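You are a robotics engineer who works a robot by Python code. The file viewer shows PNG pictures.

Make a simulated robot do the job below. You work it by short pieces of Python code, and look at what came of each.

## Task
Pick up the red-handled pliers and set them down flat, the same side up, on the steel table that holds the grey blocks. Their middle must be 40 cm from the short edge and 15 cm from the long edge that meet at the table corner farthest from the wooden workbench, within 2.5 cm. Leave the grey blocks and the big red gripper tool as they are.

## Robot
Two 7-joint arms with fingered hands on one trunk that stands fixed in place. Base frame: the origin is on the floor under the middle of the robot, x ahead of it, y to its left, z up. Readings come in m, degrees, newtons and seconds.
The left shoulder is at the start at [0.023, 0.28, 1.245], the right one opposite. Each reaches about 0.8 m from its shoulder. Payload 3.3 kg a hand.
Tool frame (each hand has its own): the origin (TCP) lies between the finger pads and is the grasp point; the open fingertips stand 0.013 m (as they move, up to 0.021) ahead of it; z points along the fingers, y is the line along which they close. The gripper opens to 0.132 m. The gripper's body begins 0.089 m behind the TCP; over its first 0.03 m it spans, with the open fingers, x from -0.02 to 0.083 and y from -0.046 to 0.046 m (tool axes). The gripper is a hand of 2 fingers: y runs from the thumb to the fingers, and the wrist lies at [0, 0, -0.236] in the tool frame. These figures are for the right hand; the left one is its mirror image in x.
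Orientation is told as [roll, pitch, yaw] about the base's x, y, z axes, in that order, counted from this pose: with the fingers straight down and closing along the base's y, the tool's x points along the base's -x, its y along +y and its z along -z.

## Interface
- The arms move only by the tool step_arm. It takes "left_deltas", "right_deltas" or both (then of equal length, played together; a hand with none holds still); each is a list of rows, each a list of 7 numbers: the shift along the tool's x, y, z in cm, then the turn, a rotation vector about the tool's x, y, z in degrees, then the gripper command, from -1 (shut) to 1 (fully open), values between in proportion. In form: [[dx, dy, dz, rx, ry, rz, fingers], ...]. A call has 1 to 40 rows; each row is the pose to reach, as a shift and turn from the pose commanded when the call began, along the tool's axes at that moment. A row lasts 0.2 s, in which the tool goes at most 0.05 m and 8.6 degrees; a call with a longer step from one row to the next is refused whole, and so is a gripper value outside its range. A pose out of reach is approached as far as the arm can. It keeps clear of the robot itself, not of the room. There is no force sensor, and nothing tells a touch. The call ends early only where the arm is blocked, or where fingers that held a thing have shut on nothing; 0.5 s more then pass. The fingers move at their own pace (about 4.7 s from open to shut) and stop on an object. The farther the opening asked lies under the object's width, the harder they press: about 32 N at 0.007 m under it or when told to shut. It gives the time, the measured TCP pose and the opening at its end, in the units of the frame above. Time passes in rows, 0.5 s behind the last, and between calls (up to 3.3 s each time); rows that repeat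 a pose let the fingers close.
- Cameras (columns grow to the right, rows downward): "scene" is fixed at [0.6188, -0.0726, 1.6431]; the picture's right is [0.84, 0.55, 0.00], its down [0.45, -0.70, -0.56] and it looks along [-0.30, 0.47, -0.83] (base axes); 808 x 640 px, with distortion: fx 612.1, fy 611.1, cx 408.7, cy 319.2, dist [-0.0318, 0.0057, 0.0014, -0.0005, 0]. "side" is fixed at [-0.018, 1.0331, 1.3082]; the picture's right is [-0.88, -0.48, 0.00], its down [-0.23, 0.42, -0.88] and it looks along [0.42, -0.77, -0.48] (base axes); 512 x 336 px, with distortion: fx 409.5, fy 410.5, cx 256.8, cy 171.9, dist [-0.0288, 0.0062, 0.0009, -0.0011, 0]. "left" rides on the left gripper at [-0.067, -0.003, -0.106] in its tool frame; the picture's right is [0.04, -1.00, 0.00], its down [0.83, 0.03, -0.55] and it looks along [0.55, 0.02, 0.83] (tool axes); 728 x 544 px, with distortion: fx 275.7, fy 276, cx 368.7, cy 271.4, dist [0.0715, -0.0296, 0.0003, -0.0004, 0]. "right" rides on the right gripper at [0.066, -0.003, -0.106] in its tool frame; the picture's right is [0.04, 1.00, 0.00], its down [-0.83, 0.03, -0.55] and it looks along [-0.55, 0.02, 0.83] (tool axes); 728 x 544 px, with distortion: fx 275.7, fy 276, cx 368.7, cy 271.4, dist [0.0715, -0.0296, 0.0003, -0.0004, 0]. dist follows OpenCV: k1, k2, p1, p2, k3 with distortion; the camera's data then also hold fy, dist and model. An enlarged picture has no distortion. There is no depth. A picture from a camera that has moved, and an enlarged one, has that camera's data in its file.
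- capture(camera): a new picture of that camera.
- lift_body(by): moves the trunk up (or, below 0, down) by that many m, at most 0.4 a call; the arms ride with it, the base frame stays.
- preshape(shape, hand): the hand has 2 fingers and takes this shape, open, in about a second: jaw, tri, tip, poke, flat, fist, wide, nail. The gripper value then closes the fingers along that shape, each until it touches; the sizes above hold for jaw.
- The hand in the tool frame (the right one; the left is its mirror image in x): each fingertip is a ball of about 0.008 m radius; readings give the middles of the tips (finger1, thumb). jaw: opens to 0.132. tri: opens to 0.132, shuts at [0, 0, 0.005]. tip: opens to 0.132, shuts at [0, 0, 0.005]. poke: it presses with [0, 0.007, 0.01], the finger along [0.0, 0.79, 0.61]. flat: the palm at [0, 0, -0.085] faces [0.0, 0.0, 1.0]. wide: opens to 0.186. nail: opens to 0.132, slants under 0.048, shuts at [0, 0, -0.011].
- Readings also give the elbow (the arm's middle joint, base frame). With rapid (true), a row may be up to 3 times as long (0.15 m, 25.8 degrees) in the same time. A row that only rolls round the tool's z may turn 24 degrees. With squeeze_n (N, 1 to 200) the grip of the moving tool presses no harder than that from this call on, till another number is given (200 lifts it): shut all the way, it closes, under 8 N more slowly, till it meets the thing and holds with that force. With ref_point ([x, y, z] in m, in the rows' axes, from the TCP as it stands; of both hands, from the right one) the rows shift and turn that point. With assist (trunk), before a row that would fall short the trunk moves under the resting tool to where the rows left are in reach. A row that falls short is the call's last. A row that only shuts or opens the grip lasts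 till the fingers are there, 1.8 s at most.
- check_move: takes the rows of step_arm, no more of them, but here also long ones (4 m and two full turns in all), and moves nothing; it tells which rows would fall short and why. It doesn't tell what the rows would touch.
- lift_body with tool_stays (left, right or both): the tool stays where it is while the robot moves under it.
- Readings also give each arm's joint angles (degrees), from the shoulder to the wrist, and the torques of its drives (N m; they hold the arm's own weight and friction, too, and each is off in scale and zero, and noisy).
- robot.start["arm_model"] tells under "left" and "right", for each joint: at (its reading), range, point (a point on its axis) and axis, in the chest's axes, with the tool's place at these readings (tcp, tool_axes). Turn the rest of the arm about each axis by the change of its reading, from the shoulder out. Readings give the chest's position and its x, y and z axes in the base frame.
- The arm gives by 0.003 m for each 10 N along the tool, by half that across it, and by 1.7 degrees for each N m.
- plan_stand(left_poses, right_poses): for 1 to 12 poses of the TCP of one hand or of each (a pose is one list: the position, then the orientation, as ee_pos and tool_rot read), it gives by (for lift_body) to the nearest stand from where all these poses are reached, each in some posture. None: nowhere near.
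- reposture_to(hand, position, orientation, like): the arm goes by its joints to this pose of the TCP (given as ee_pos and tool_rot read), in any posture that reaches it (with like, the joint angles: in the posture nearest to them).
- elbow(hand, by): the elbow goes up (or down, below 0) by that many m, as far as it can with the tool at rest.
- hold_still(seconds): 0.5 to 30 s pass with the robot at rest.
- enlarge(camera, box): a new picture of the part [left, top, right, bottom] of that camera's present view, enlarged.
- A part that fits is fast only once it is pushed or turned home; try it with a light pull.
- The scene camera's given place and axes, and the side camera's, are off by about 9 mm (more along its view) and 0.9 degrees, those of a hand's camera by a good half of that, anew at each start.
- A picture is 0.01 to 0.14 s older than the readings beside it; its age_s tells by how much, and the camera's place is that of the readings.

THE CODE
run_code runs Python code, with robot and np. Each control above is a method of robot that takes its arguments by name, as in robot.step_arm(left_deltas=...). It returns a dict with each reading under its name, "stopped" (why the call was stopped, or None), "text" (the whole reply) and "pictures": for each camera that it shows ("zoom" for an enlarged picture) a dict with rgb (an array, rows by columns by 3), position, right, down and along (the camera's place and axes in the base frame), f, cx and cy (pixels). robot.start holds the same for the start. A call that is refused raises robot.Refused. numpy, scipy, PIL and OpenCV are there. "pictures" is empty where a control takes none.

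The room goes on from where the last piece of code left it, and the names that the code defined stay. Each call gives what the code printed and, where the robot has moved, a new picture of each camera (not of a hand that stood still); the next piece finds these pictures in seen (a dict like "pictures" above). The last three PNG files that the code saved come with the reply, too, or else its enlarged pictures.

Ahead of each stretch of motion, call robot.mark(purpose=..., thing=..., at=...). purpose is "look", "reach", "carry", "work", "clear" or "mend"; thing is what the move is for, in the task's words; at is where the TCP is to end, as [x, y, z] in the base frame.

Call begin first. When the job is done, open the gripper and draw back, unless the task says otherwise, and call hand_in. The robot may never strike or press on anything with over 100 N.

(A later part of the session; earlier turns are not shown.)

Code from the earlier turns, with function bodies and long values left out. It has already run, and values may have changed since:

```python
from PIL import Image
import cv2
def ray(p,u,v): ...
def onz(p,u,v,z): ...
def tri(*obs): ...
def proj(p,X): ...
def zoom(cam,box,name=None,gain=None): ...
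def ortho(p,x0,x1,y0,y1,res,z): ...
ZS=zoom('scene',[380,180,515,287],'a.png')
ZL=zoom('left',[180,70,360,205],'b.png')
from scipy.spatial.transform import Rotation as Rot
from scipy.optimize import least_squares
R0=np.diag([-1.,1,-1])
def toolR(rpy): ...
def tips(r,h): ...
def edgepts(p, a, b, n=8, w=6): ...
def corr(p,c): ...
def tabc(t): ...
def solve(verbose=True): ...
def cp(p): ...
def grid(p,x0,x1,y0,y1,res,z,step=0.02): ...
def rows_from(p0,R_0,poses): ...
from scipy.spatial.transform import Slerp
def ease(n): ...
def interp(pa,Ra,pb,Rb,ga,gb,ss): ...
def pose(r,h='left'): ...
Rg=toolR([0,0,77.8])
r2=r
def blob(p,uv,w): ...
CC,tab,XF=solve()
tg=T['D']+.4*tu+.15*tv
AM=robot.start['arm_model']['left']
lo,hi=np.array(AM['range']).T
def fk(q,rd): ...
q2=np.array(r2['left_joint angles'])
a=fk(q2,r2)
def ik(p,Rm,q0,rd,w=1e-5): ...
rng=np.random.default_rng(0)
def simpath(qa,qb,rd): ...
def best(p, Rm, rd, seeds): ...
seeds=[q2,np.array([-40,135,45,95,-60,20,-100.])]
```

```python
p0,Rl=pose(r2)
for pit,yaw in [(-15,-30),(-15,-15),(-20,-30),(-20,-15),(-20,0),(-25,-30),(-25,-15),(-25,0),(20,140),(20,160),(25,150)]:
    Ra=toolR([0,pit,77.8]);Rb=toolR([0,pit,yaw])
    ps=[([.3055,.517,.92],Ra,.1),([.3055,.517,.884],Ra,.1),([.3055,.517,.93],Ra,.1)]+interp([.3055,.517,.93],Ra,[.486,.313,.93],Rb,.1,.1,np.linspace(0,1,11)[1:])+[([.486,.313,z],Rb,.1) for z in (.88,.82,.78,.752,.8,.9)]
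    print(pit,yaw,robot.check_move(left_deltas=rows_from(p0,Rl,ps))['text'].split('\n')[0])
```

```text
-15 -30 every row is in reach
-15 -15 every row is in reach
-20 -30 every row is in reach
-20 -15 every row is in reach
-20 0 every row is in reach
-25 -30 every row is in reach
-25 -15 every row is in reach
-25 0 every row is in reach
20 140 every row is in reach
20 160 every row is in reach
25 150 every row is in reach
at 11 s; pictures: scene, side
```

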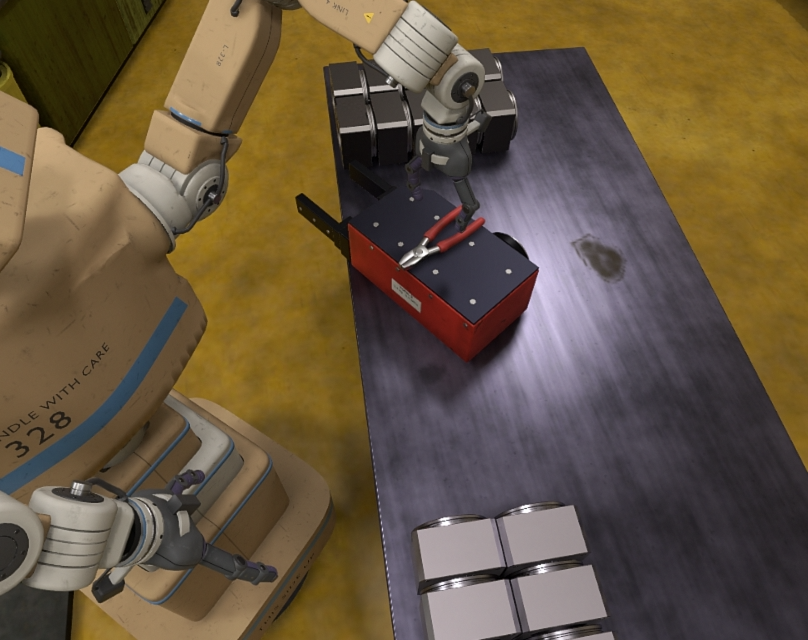

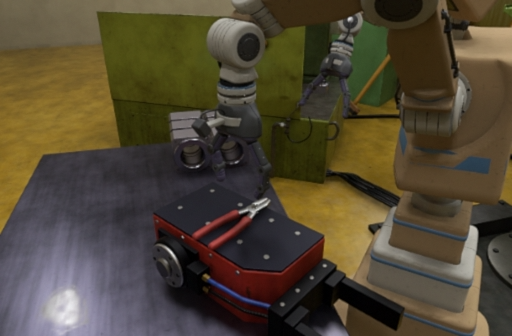

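```python
Ra=toolR([0,-20,77.8]);PG=np.array([.3056,.515,.8845])
p0,Rl=pose(r2)
ss=ease(9);sl=Slerp([0,1],Rot.from_matrix([Rl,Ra]))
ps=[(p0+(PG-p0)*s_,sl(min(1,s_/.85)).as_matrix(),.1) for s_ in ss]
robot.mark(purpose='reach',thing='red-handled pliers',at=PG.tolist())
r=robot.step_arm(left_deltas=rows_from(p0,Rl,ps));print(r['text'])
Za=zoom('right',[405,355,485,415],'a.png',.7);Za['cam']='right'
Zb=zoom('left',[220,130,510,347],'b.png',.6);Zb['cam']='left'
Zc=zoom('side',[190,175,295,244],'c.png',.7)
```

```text
t: 12.7
left_ee_pos: [0.3041, 0.5151, 0.8851]
left_tool_rot: [0.1, -20.4, 77.7]
left_width: 0.0727
left_shape: jaw
left_fingertips: [[-0.0008, 0.0434, 0.0047], [-0.0006, -0.0443, 0.0046]]
left_joint angles: [-8.1, 134.7, 7.2, 127.2, -67.9, 12.0, -52.5]
left_joint torques: [5.88, 6.67, 2.47, -2.19, 0.14, 0.53, 0.18]
left_elbow: [0.1079, 0.4849, 1.2586]
right_ee_pos: [0.3445, -0.0149, 0.9215]
right_tool_rot: [0.3, -25.0, 74.8]
right_width: 0.1315
right_shape: jaw
right_fingertips: [[-0.0004, 0.0736, 0.0042], [-0.0003, -0.0741, 0.0045]]
right_joint angles: [112.2, 17.2, -77.0, 114.6, -75.9, 11.9, 29.7]
right_joint torques: [10.49, 1.56, 4.19, -2.33, 0.53, -0.3, -0.07]
right_elbow: [0.3065, -0.3427, 1.1543]
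left joints allow a turn about the tool's z of: [120.0, -220.0]
trunk travel left (down, up): [-0.346, 0.415]
chest position: [0.0203, 0.0012, 1.0631]
chest axes: [[0.9966, -0.0001, -0.0823], [0.0, 1.0, -0.0011], [0.0823, 0.0011, 0.9966]]
at 13 s; pictures: scene, left, side, a.png, b.png, c.png
```

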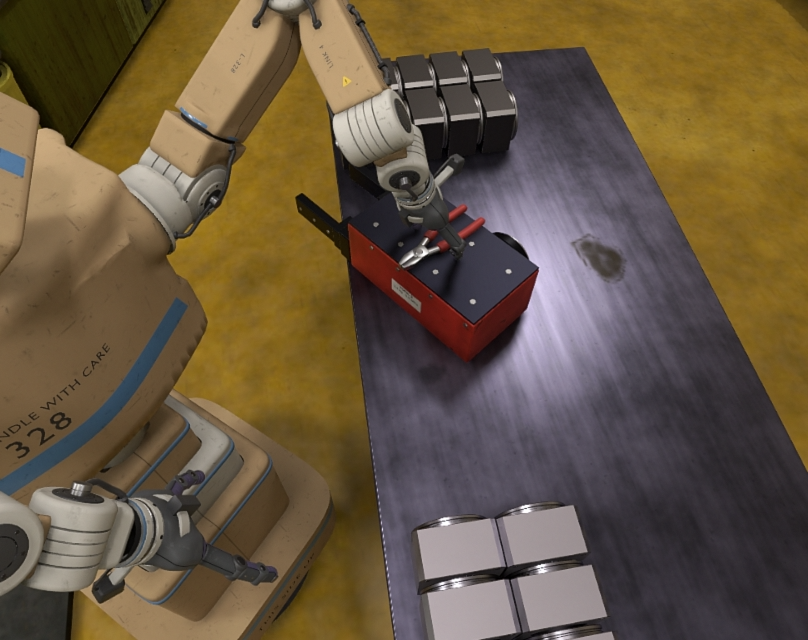

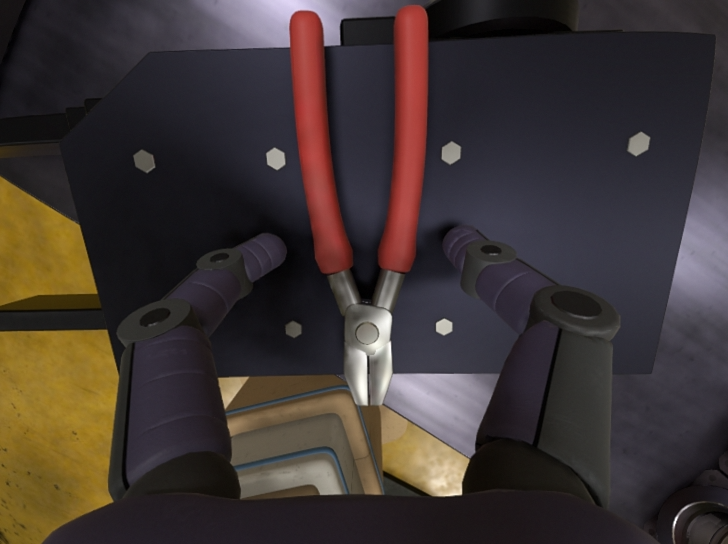

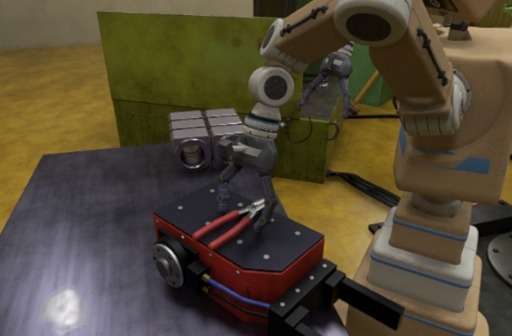

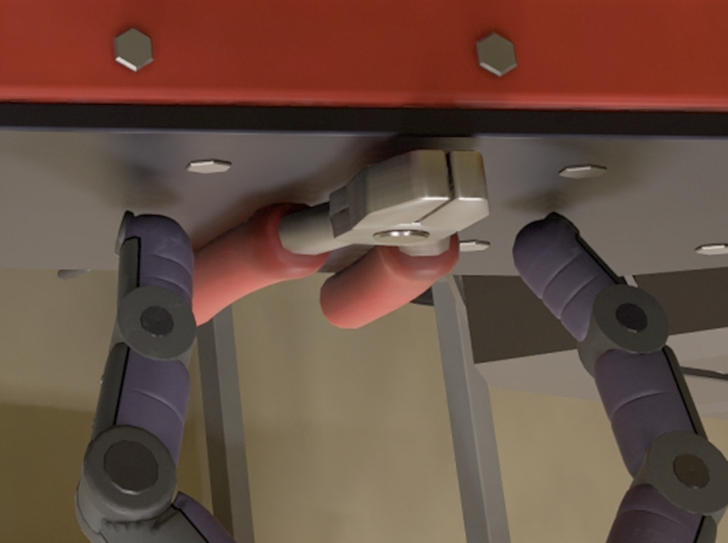

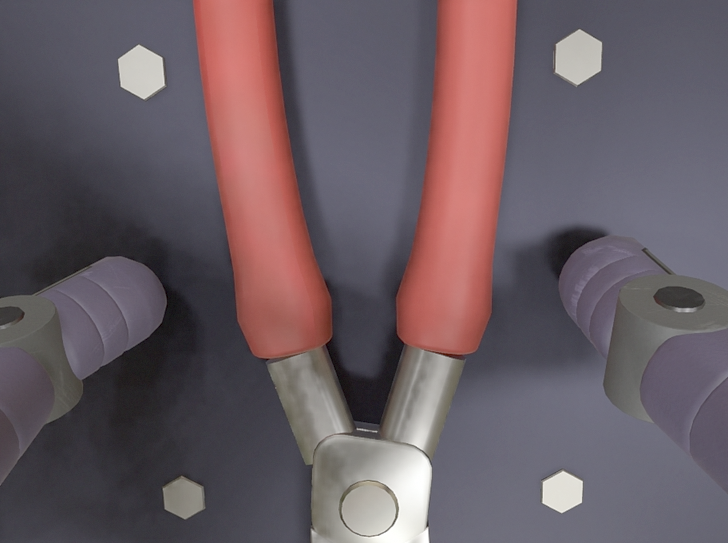

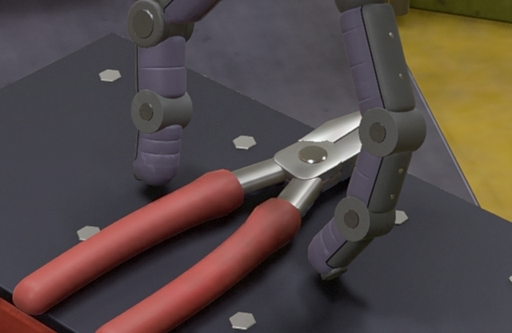

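```python
p0,Rl=pose(r);L3=dict(seen['left']);L3['cam']='left';r3=r
robot.mark(purpose='reach',thing='red-handled pliers',at=(p0+[0,0,-.0015]).tolist())
rows=rows_from(p0,Rl,[(p0+[0,0,-.0015],Rl,-1)]*2)
r=robot.step_arm(left_deltas=rows,squeeze_n=30);print(r['text'])
Za=zoom('right',[405,355,485,415],'a.png',.7)
```

```text
t: 13.5
left_ee_pos: [0.3046, 0.5152, 0.8849]
left_tool_rot: [0.0, -20.4, 77.8]
left_width: 0.0659
left_shape: jaw
left_fingertips: [[-0.0004, 0.043, 0.0047], [-0.0006, -0.04, 0.005]]
left_joint angles: [-8.3, 134.7, 7.2, 127.0, -67.9, 11.9, -52.6]
left_joint torques: [6.1, 5.5, 2.02, -1.44, 0.22, 0.22, 0.1]
left_elbow: [0.1099, 0.4851, 1.258]
right_ee_pos: [0.3451, -0.0157, 0.9203]
right_tool_rot: [0.3, -25.0, 74.8]
right_width: 0.1315
right_shape: jaw
right_fingertips: [[-0.0004, 0.0736, 0.0042], [-0.0003, -0.0741, 0.0045]]
right_joint angles: [112.1, 17.1, -77.0, 114.4, -75.9, 11.9, 29.6]
right_joint torques: [10.82, 2.19, 3.91, -2.01, 0.46, -0.22, -0.09]
right_elbow: [0.3065, -0.3427, 1.1543]
left joints allow a turn about the tool's z of: [120.0, -220.0]
trunk travel left (down, up): [-0.346, 0.415]
chest position: [0.0199, 0.0008, 1.0631]
chest axes: [[0.9966, -0.0001, -0.0821], [0.0, 1.0, -0.0007], [0.0821, 0.0007, 0.9966]]
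at 13 s; pictures: scene, left, side, a.png
```

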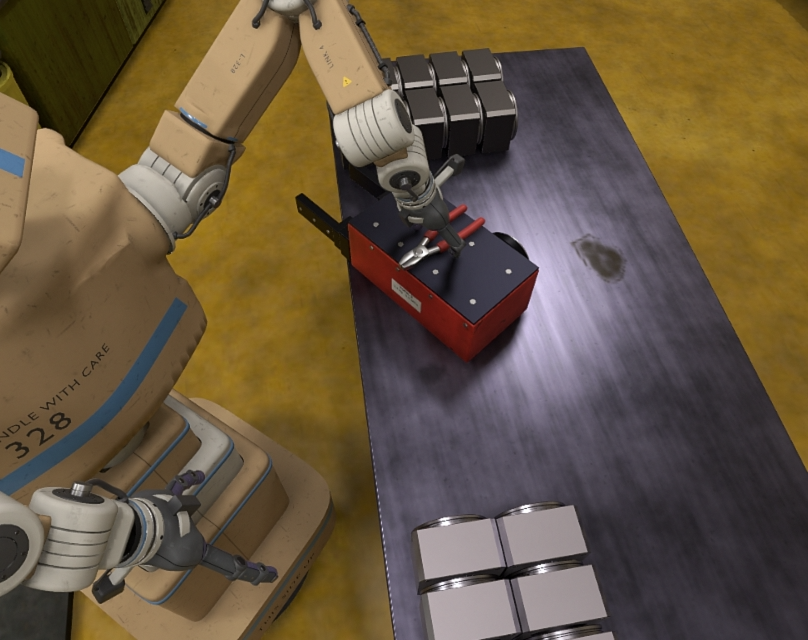

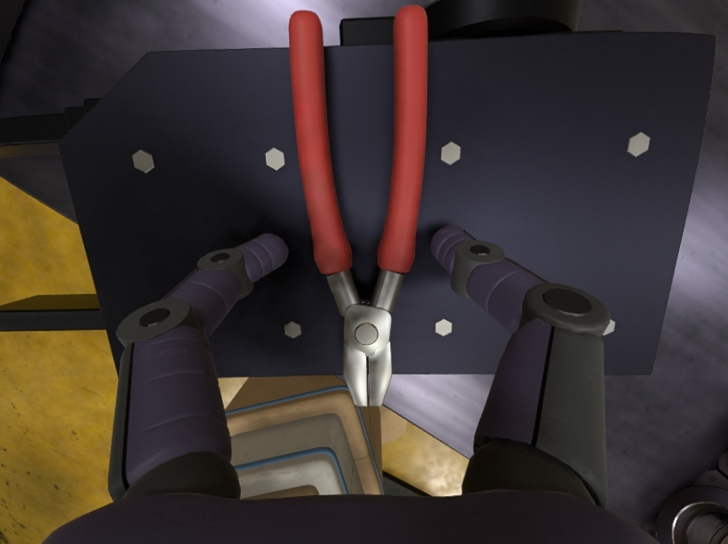

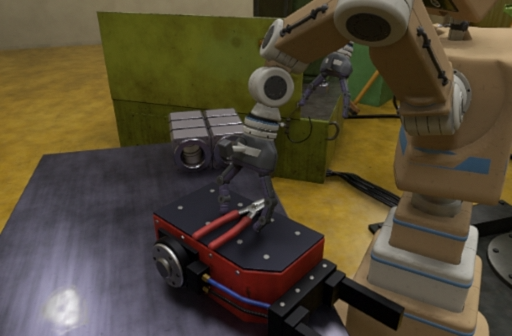

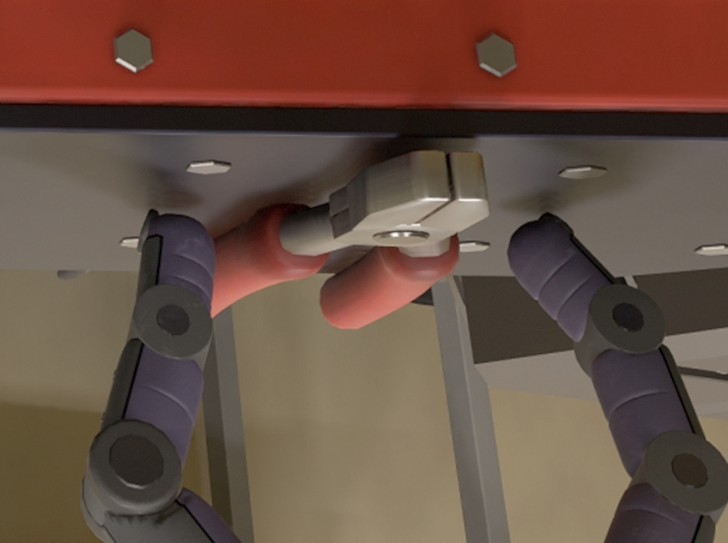

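```python
c=robot.capture(camera='left');print(c['text']);Image.fromarray(c['pictures']['left']['rgb']).save('b.png')
Za=zoom('right',[405,355,485,415],'a.png',.7)
```

```text
taken
at 13 s; pictures: b.png, a.png
```

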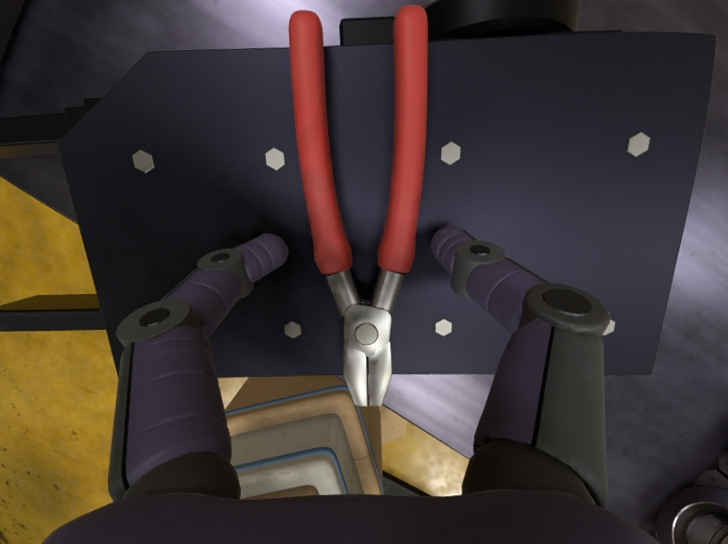

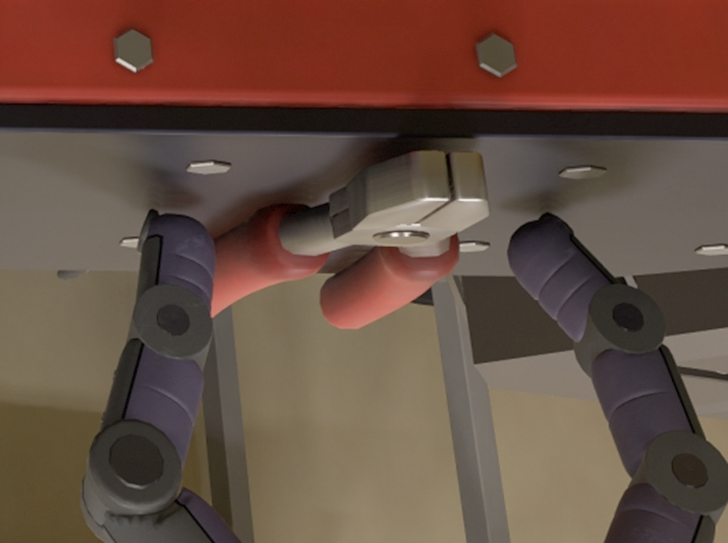

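```python
p0,Rl=pose(r)
robot.mark(purpose='reach',thing='red-handled pliers',at=(p0+[0,0,.0005]).tolist())
rows=rows_from(p0,Rl,[(p0+[0,0,.0018],Rl,-1)]*6)
r=robot.step_arm(left_deltas=rows);print(r['text'])
Za=zoom('right',[405,355,485,415],'a.png',.7)
```

```text
t: 15.2
left_ee_pos: [0.3043, 0.5145, 0.8837]
left_tool_rot: [0.0, -20.3, 77.8]
left_width: 0.0449
left_shape: jaw
left_fingertips: [[-0.0002, 0.0347, 0.0045], [-0.0001, -0.0224, 0.0028]]
left_joint angles: [-8.1, 134.5, 7.1, 127.1, -67.8, 11.9, -52.6]
left_joint torques: [6.7, 7.62, 2.61, -2.62, -0.19, 0.06, 0.09]
left_elbow: [0.1111, 0.4851, 1.2541]
right_ee_pos: [0.3462, -0.0139, 0.9213]
right_tool_rot: [0.3, -25.0, 74.8]
right_width: 0.1315
right_shape: jaw
right_fingertips: [[-0.0004, 0.0736, 0.0042], [-0.0003, -0.0741, 0.0045]]
right_joint angles: [112.3, 17.1, -76.9, 114.4, -76.0, 12.0, 29.6]
right_joint torques: [11.04, 2.69, 4.24, -2.16, 0.51, -0.24, -0.02]
right_elbow: [0.3069, -0.3393, 1.1563]
left joints allow a turn about the tool's z of: [120.0, -220.0]
trunk travel left (down, up): [-0.346, 0.415]
chest position: [0.0203, 0.0011, 1.063]
chest axes: [[0.9966, -0.0001, -0.0824], [0.0, 1.0, -0.001], [0.0824, 0.001, 0.9966]]
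at 15 s; pictures: scene, left, side, a.png
```

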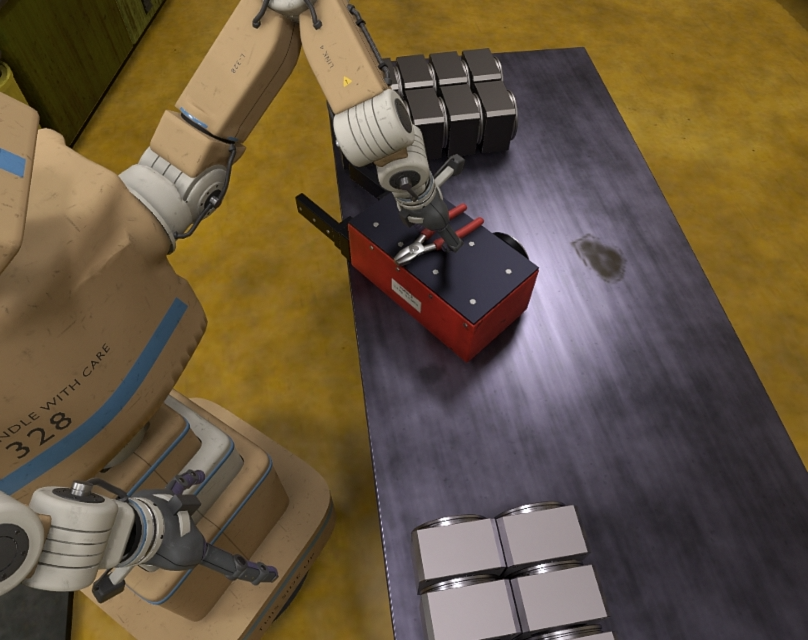

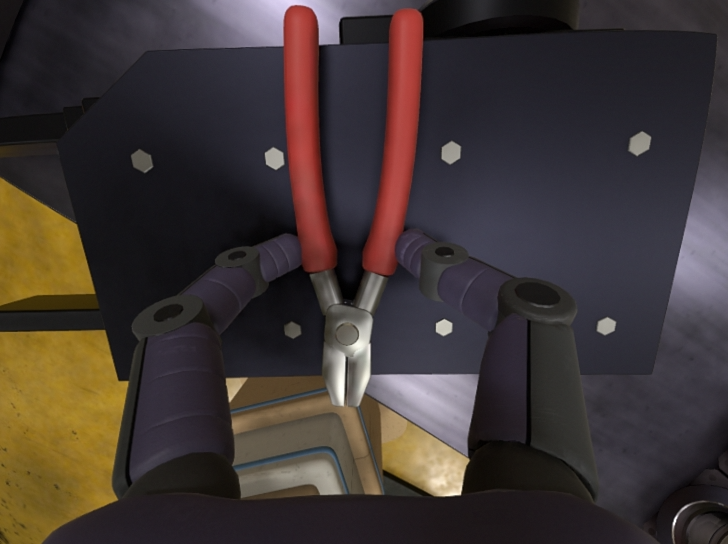

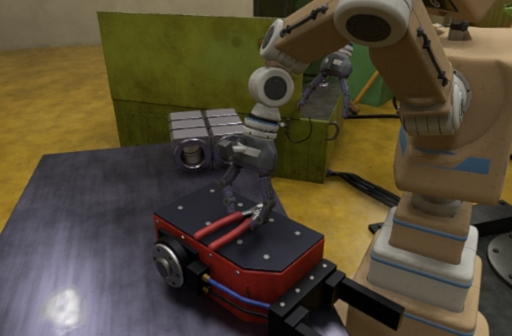

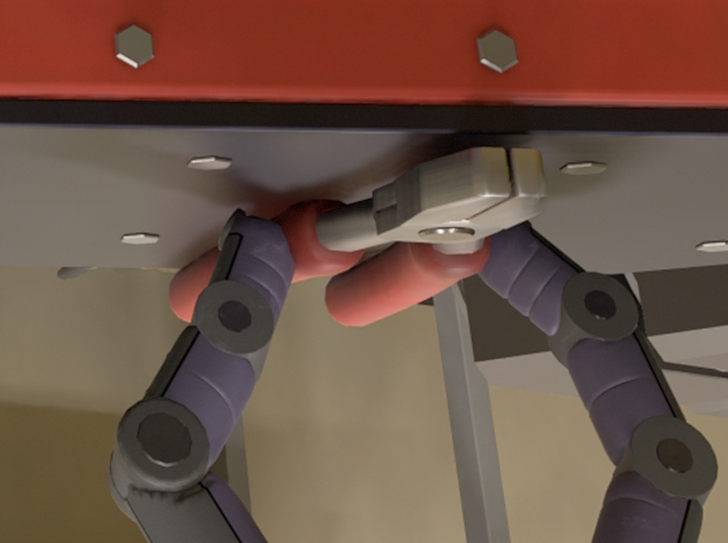

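```python
p0,Rl=pose(r);L4=dict(seen['left']);L4['cam']='left';r4=r
robot.mark(purpose='carry',thing='red-handled pliers',at=(p0+[0,0,.04]).tolist())
rows=rows_from(p0,Rl,[(p0+[0,0,z],Rl,-1) for z in (.002,.006,.012,.02,.028,.035,.04)])
r=robot.step_arm(left_deltas=rows);print(r['text'])
Za=zoom('right',[395,360,495,435],'a.png',.7)
```

```text
t: 16.9
left_ee_pos: [0.305, 0.5153, 0.9238]
left_tool_rot: [-0.1, -20.2, 77.9]
left_width: 0.0439
left_shape: jaw
left_fingertips: [[-0.0001, 0.0353, 0.0039], [-0.0001, -0.0224, 0.0028]]
left_joint angles: [-2.4, 137.4, 7.8, 124.7, -70.5, 19.2, -56.3]
left_joint torques: [7.33, 8.62, 3.26, -3.71, -0.34, -0.32, -0.02]
left_elbow: [0.0901, 0.4743, 1.2755]
right_ee_pos: [0.3464, -0.0144, 0.921]
right_tool_rot: [0.0, -25.4, 75.0]
right_width: 0.1315
right_shape: jaw
right_fingertips: [[-0.0004, 0.0736, 0.0042], [-0.0003, -0.0741, 0.0045]]
right_joint angles: [112.1, 17.5, -76.9, 115.0, -75.8, 11.5, 29.7]
right_joint torques: [10.65, 1.55, 3.96, -2.03, 0.51, -0.26, 0.01]
right_elbow: [0.3065, -0.3424, 1.1547]
left joints allow a turn about the tool's z of: [110.0, -230.0]
trunk travel left (down, up): [-0.346, 0.415]
chest position: [0.0204, 0.0016, 1.063]
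chest axes: [[0.9966, -0.0001, -0.0825], [0.0, 1.0, -0.0015], [0.0825, 0.0015, 0.9966]]
at 17 s; pictures: scene, left, side, a.png
```

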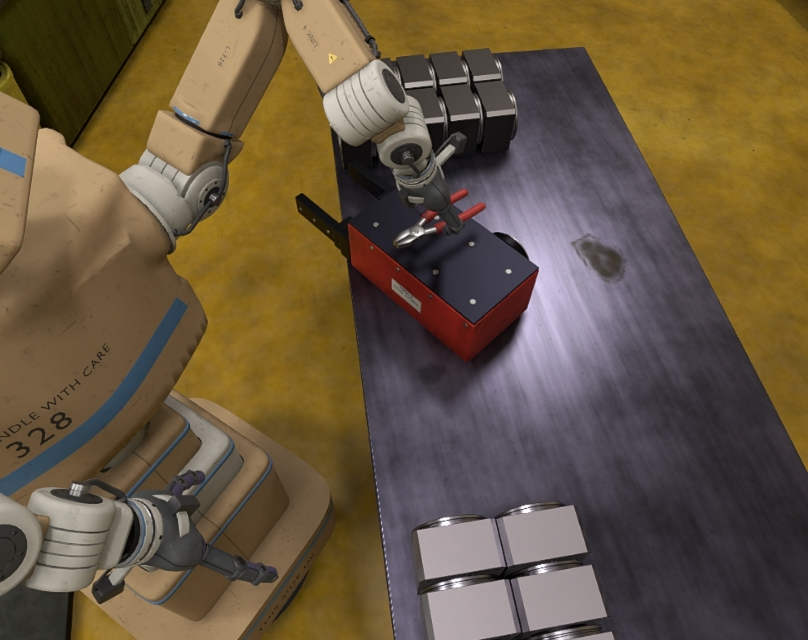

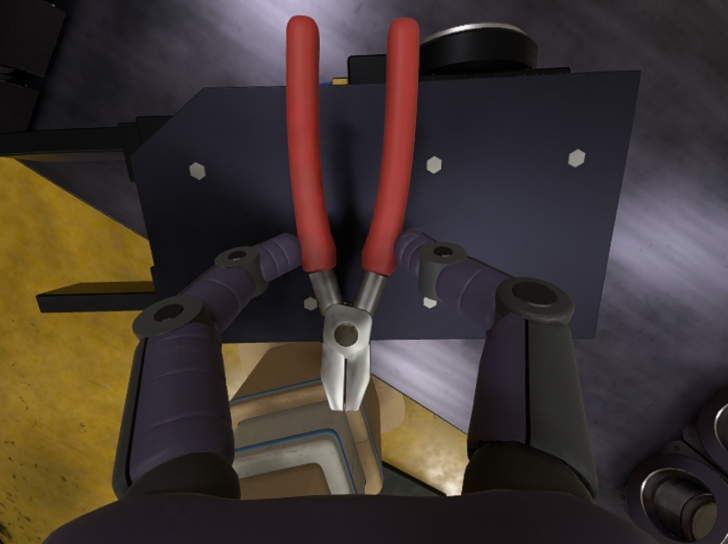

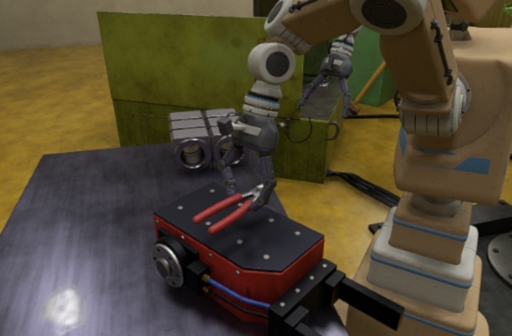

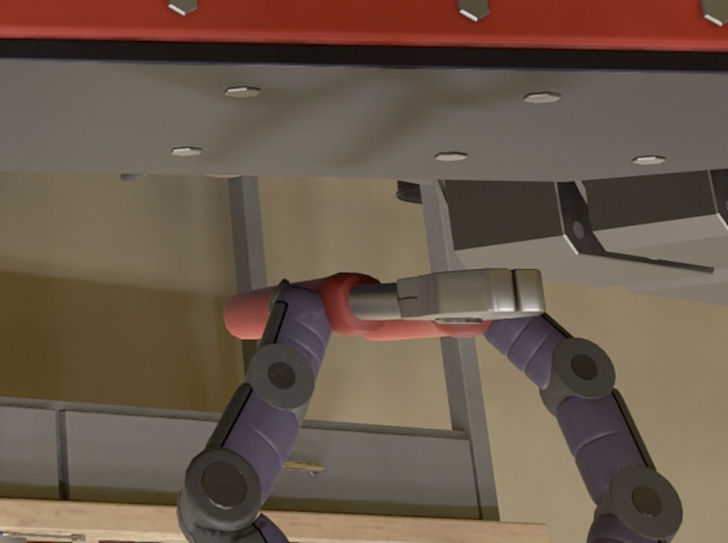

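```python
p0,Rl=pose(r);L5=dict(seen['left']);L5['cam']='left';r5=r
zc=p0[2]-.005
tipw=onz(cp(L5),344,409,zc+.003);hw=(onz(cp(L5),301,16,zc)+onz(cp(L5),404,18,zc))/2
mid_t=Rl.T@((tipw+hw)/2-p0);print(tipw,hw,np.linalg.norm(tipw-hw),mid_t)
Rb=toolR([0,-20,-15]);PB=tg-Rb@mid_t;PB[2]=.79;print(PB)
n=28;sl=Slerp([0,1],Rot.from_matrix([Rl,Rb]));sm=lambda t:(lambda c:c*c*(3-2*c))(float(np.clip(t,0,1)))
ps=[]
for i in range(1,n+1):
    s_=sm(i/19);h=sm((i-15)/13);p=p0+(PB-p0)*s_;p[2]=p0[2]+.008*sm(i/5)*(1-h)+(PB[2]-p0[2])*h
    ps.append((p,sl(s_).as_matrix(),-1))
rows=rows_from(p0,Rl,ps);c=robot.check_move(left_deltas=rows+rows_from(p0,Rl,[(PB-[0,0,.035],Rb,-1)]));print(c['text'])
if 'every row is in reach' in c['text']:
    robot.mark(purpose='carry',thing='red-handled pliers',at=PB.tolist())
    r=robot.step_arm(left_deltas=rows);print(r['text'])
    Za=zoom('right',[240,230,400,350],'a.png',.7);Za['cam']='right'
    Zb=zoom('scene',[380,340,570,490],'b.png',.7);Zb['cam']='scene'
```

```text
[0.2728 0.4366 0.9218] [0.3221 0.6001 0.9188] 0.17088691023805527 [-0.0001  0.0081  0.0038]
[0.4821 0.3064 0.79  ]
every row is in reach
left fingertips at the last pose, as now bent (base frame): [[0.492, 0.341, 0.751], [0.477, 0.286, 0.752]]
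t: 21.0
left_ee_pos: [0.482, 0.3061, 0.8995]
left_tool_rot: [0.0, -19.8, -15.0]
left_width: 0.0119
left_shape: jaw
left_fingertips: [[0.0001, 0.0098, 0.0007], [-0.0002, -0.0041, 0.001]]
left_joint angles: [-38.5, 140.3, 46.7, 105.3, -56.3, 16.2, -131.8]
left_joint torques: [14.15, 3.64, 4.0, -2.67, 0.29, -0.19, 0.07]
left_elbow: [0.2148, 0.4496, 1.2235]
right_ee_pos: [0.3466, -0.0143, 0.9208]
right_tool_rot: [0.1, -25.2, 75.0]
right_width: 0.1315
right_shape: jaw
right_fingertips: [[-0.0004, 0.0736, 0.0042], [-0.0003, -0.0741, 0.0045]]
right_joint angles: [112.1, 17.3, -76.9, 115.1, -75.8, 11.4, 29.9]
right_joint torques: [11.27, 2.08, 4.05, -1.95, 0.48, -0.18, -0.05]
right_elbow: [0.3069, -0.3397, 1.1533]
left joints allow a turn about the tool's z of: [40.0, -310.0]
trunk travel left (down, up): [-0.346, 0.415]
chest position: [0.0208, 0.0008, 1.0644]
chest axes: [[0.9966, -0.0001, -0.083], [0.0, 1.0, -0.0011], [0.083, 0.0011, 0.9965]]
stopped in row 20 (left hand): the held thing left the tool; the commanded pose is now the measured one
at 21 s; pictures: scene, left, side, a.png, b.png
```

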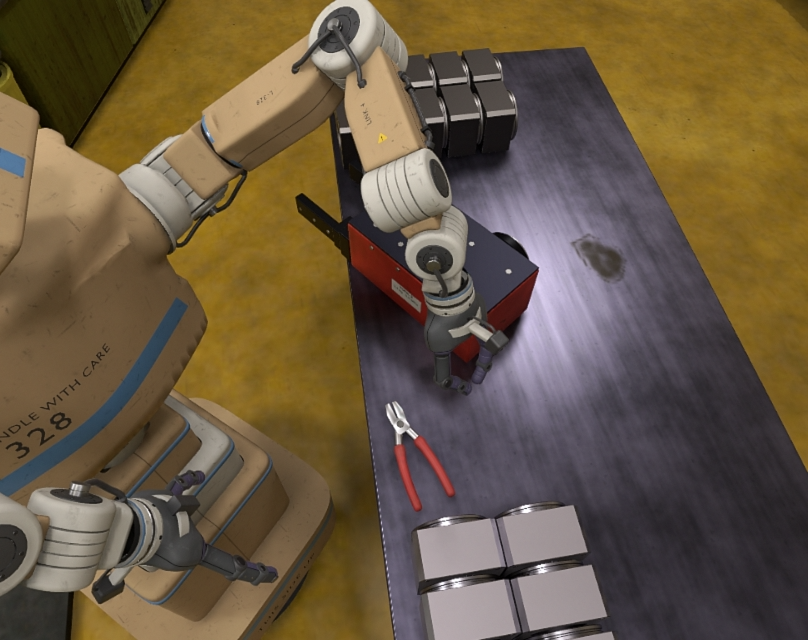

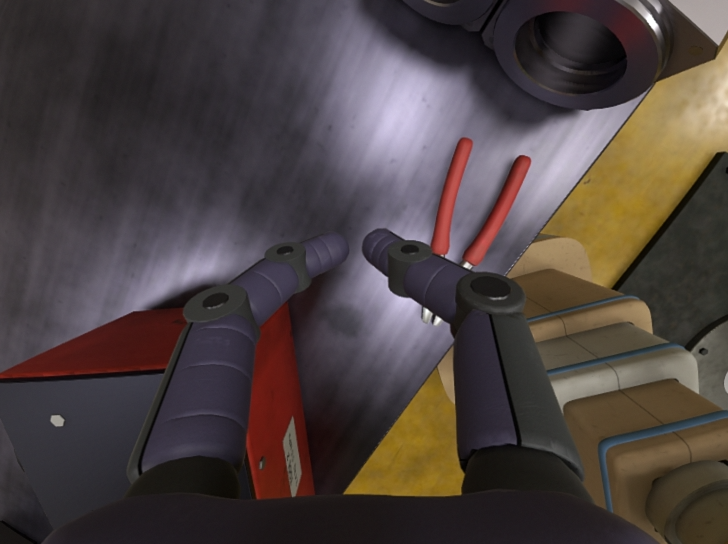

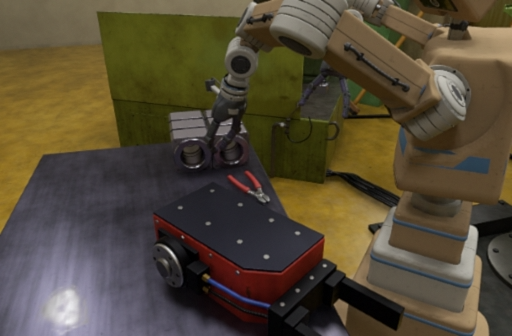

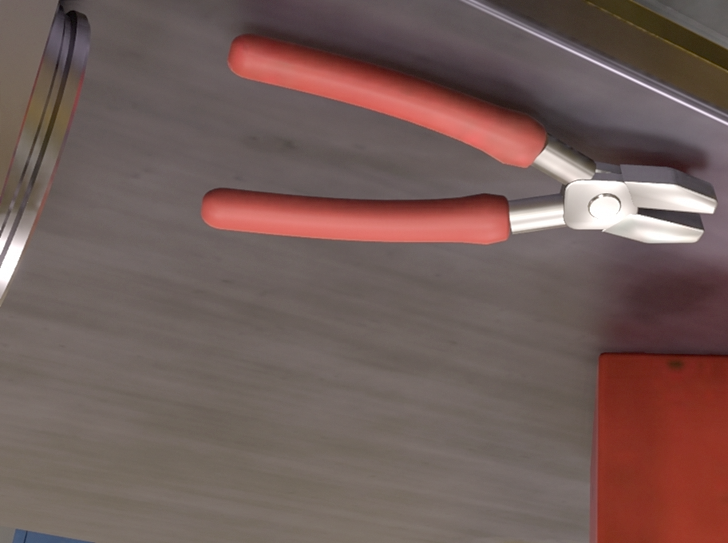

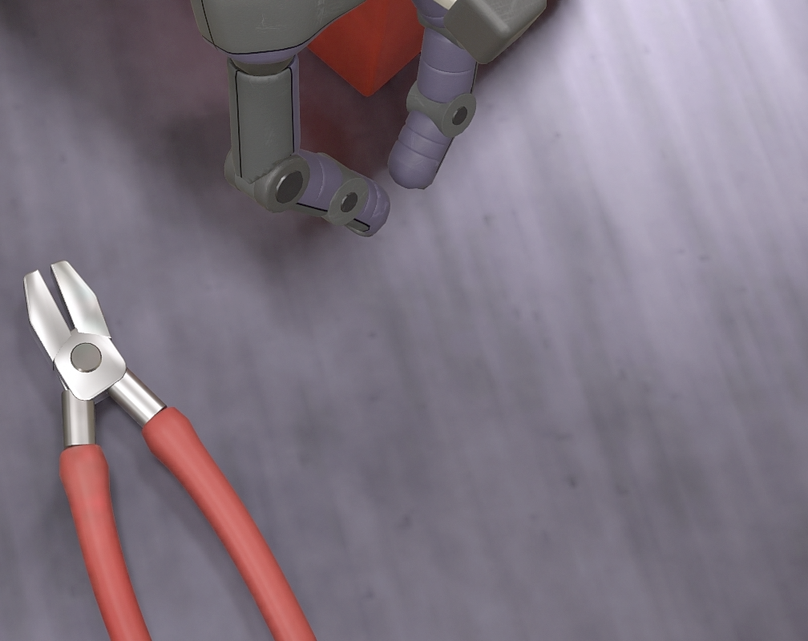

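```python
r6=r;L6=dict(seen['left']);L6['cam']='left';S6=dict(seen['scene']);S6['cam']='scene'
ZS6=zoom('scene',[353,398,500,515],'a.png');ZS6['cam']='scene'
ZR6=zoom('right',[280,225,402,316],'b.png');ZR6['cam']='right'
ZD6=zoom('side',[205,158,291,214],'c.png');ZD6['cam']='side'
```

```text
at 21 s; pictures: a.png, b.png, c.png
```

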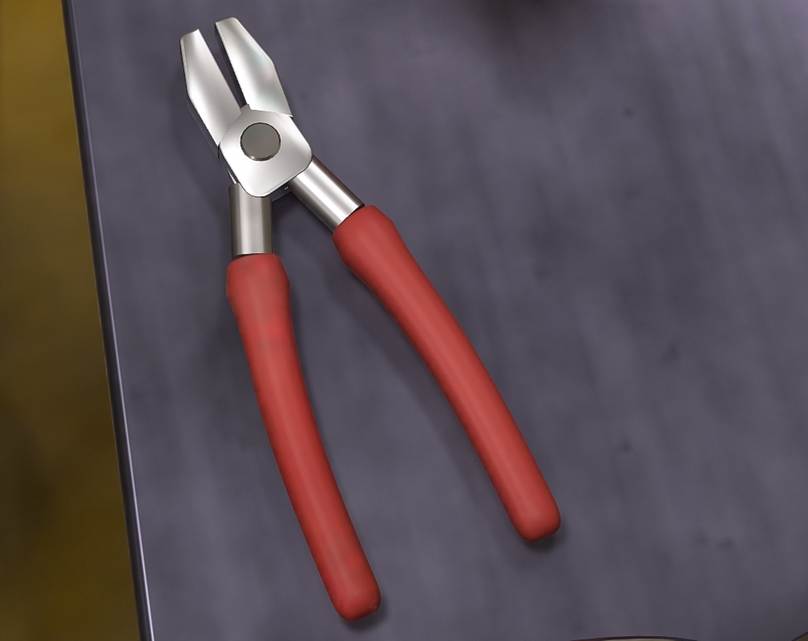

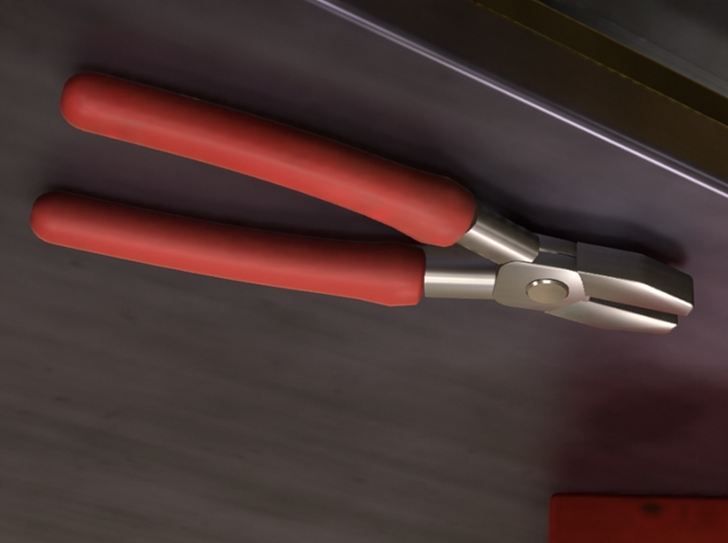

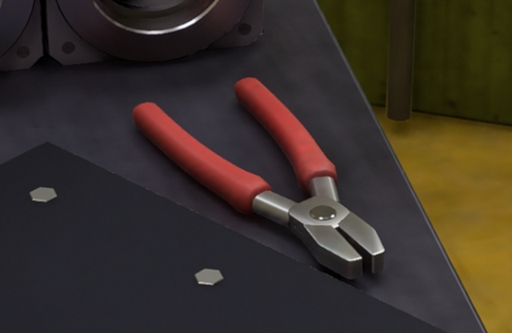

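```python
piv6,e=tri((cp(ZS6),260,141),(cp(ZR6),547,292),(cp(ZD6),323,211));print(piv6,e)
hA,e=tri((cp(ZS6),357,597),(cp(ZR6),90,104),(cp(ZD6),248,90));print(hA,e)
hB,e=tri((cp(ZS6),537,518),(cp(ZR6),58,218),(cp(ZD6),147,115));print(hB,e)
def canon(p,piv,az,z,res=.0002):
    a=np.array([np.cos(np.radians(az)),np.sin(np.radians(az)),0]);b=np.array([-a[1],a[0],0])
    U,V=np.meshgrid(np.arange(-.05,.145,res),np.arange(-.04,.04,res),indexing='ij')
    W=np.array([piv[0],piv[1],z])+U.reshape(-1,1)*a+V.reshape(-1,1)*b
    uv=proj(cp(p),W).astype(np.float32)
    return cv2.remap(p['rgb'],uv[:,0].reshape(U.shape),uv[:,1].reshape(U.shape),cv2.INTER_CUBIC)
az6=np.degrees(np.arctan2(*((hA+hB)/2-piv6)[[1,0]]));print(az6)
ims=[canon(ZS,XF['piv'],77.8,.882),canon(ZL,XF['piv'],77.8,.882),canon(L3,XF['piv'],77.8,.882),canon(ZS6,piv6,az6,.757)]
big=np.hstack(ims);Image.fromarray(big).save('a.png')
def enh(im,ch=0):
    f=cv2.GaussianBlur(im.astype(np.float32),(0,0),1.5);m=(f[...,0]>1.7*f[...,1])&(f[...,0]>90)
    a,b=np.percentile(f[...,ch][m],[12,99.7]);return (np.clip((f[...,ch]-a)/(b-a),0,1)*255).astype(np.uint8)
Image.fromarray(np.hstack([enh(i) for i in ims])).save('b.png')
```

```text
[0.4036 0.2543 0.7633] [0.0002, 0.0006, 0.0004]
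[0.4934 0.163  0.7555] [0.0008, 0.0008, 0.0002]
[0.5227 0.2068 0.7554] [0.0007, 0.0008, 0.0003]
-33.605147641124795
at 21 s; pictures: a.png, b.png
```

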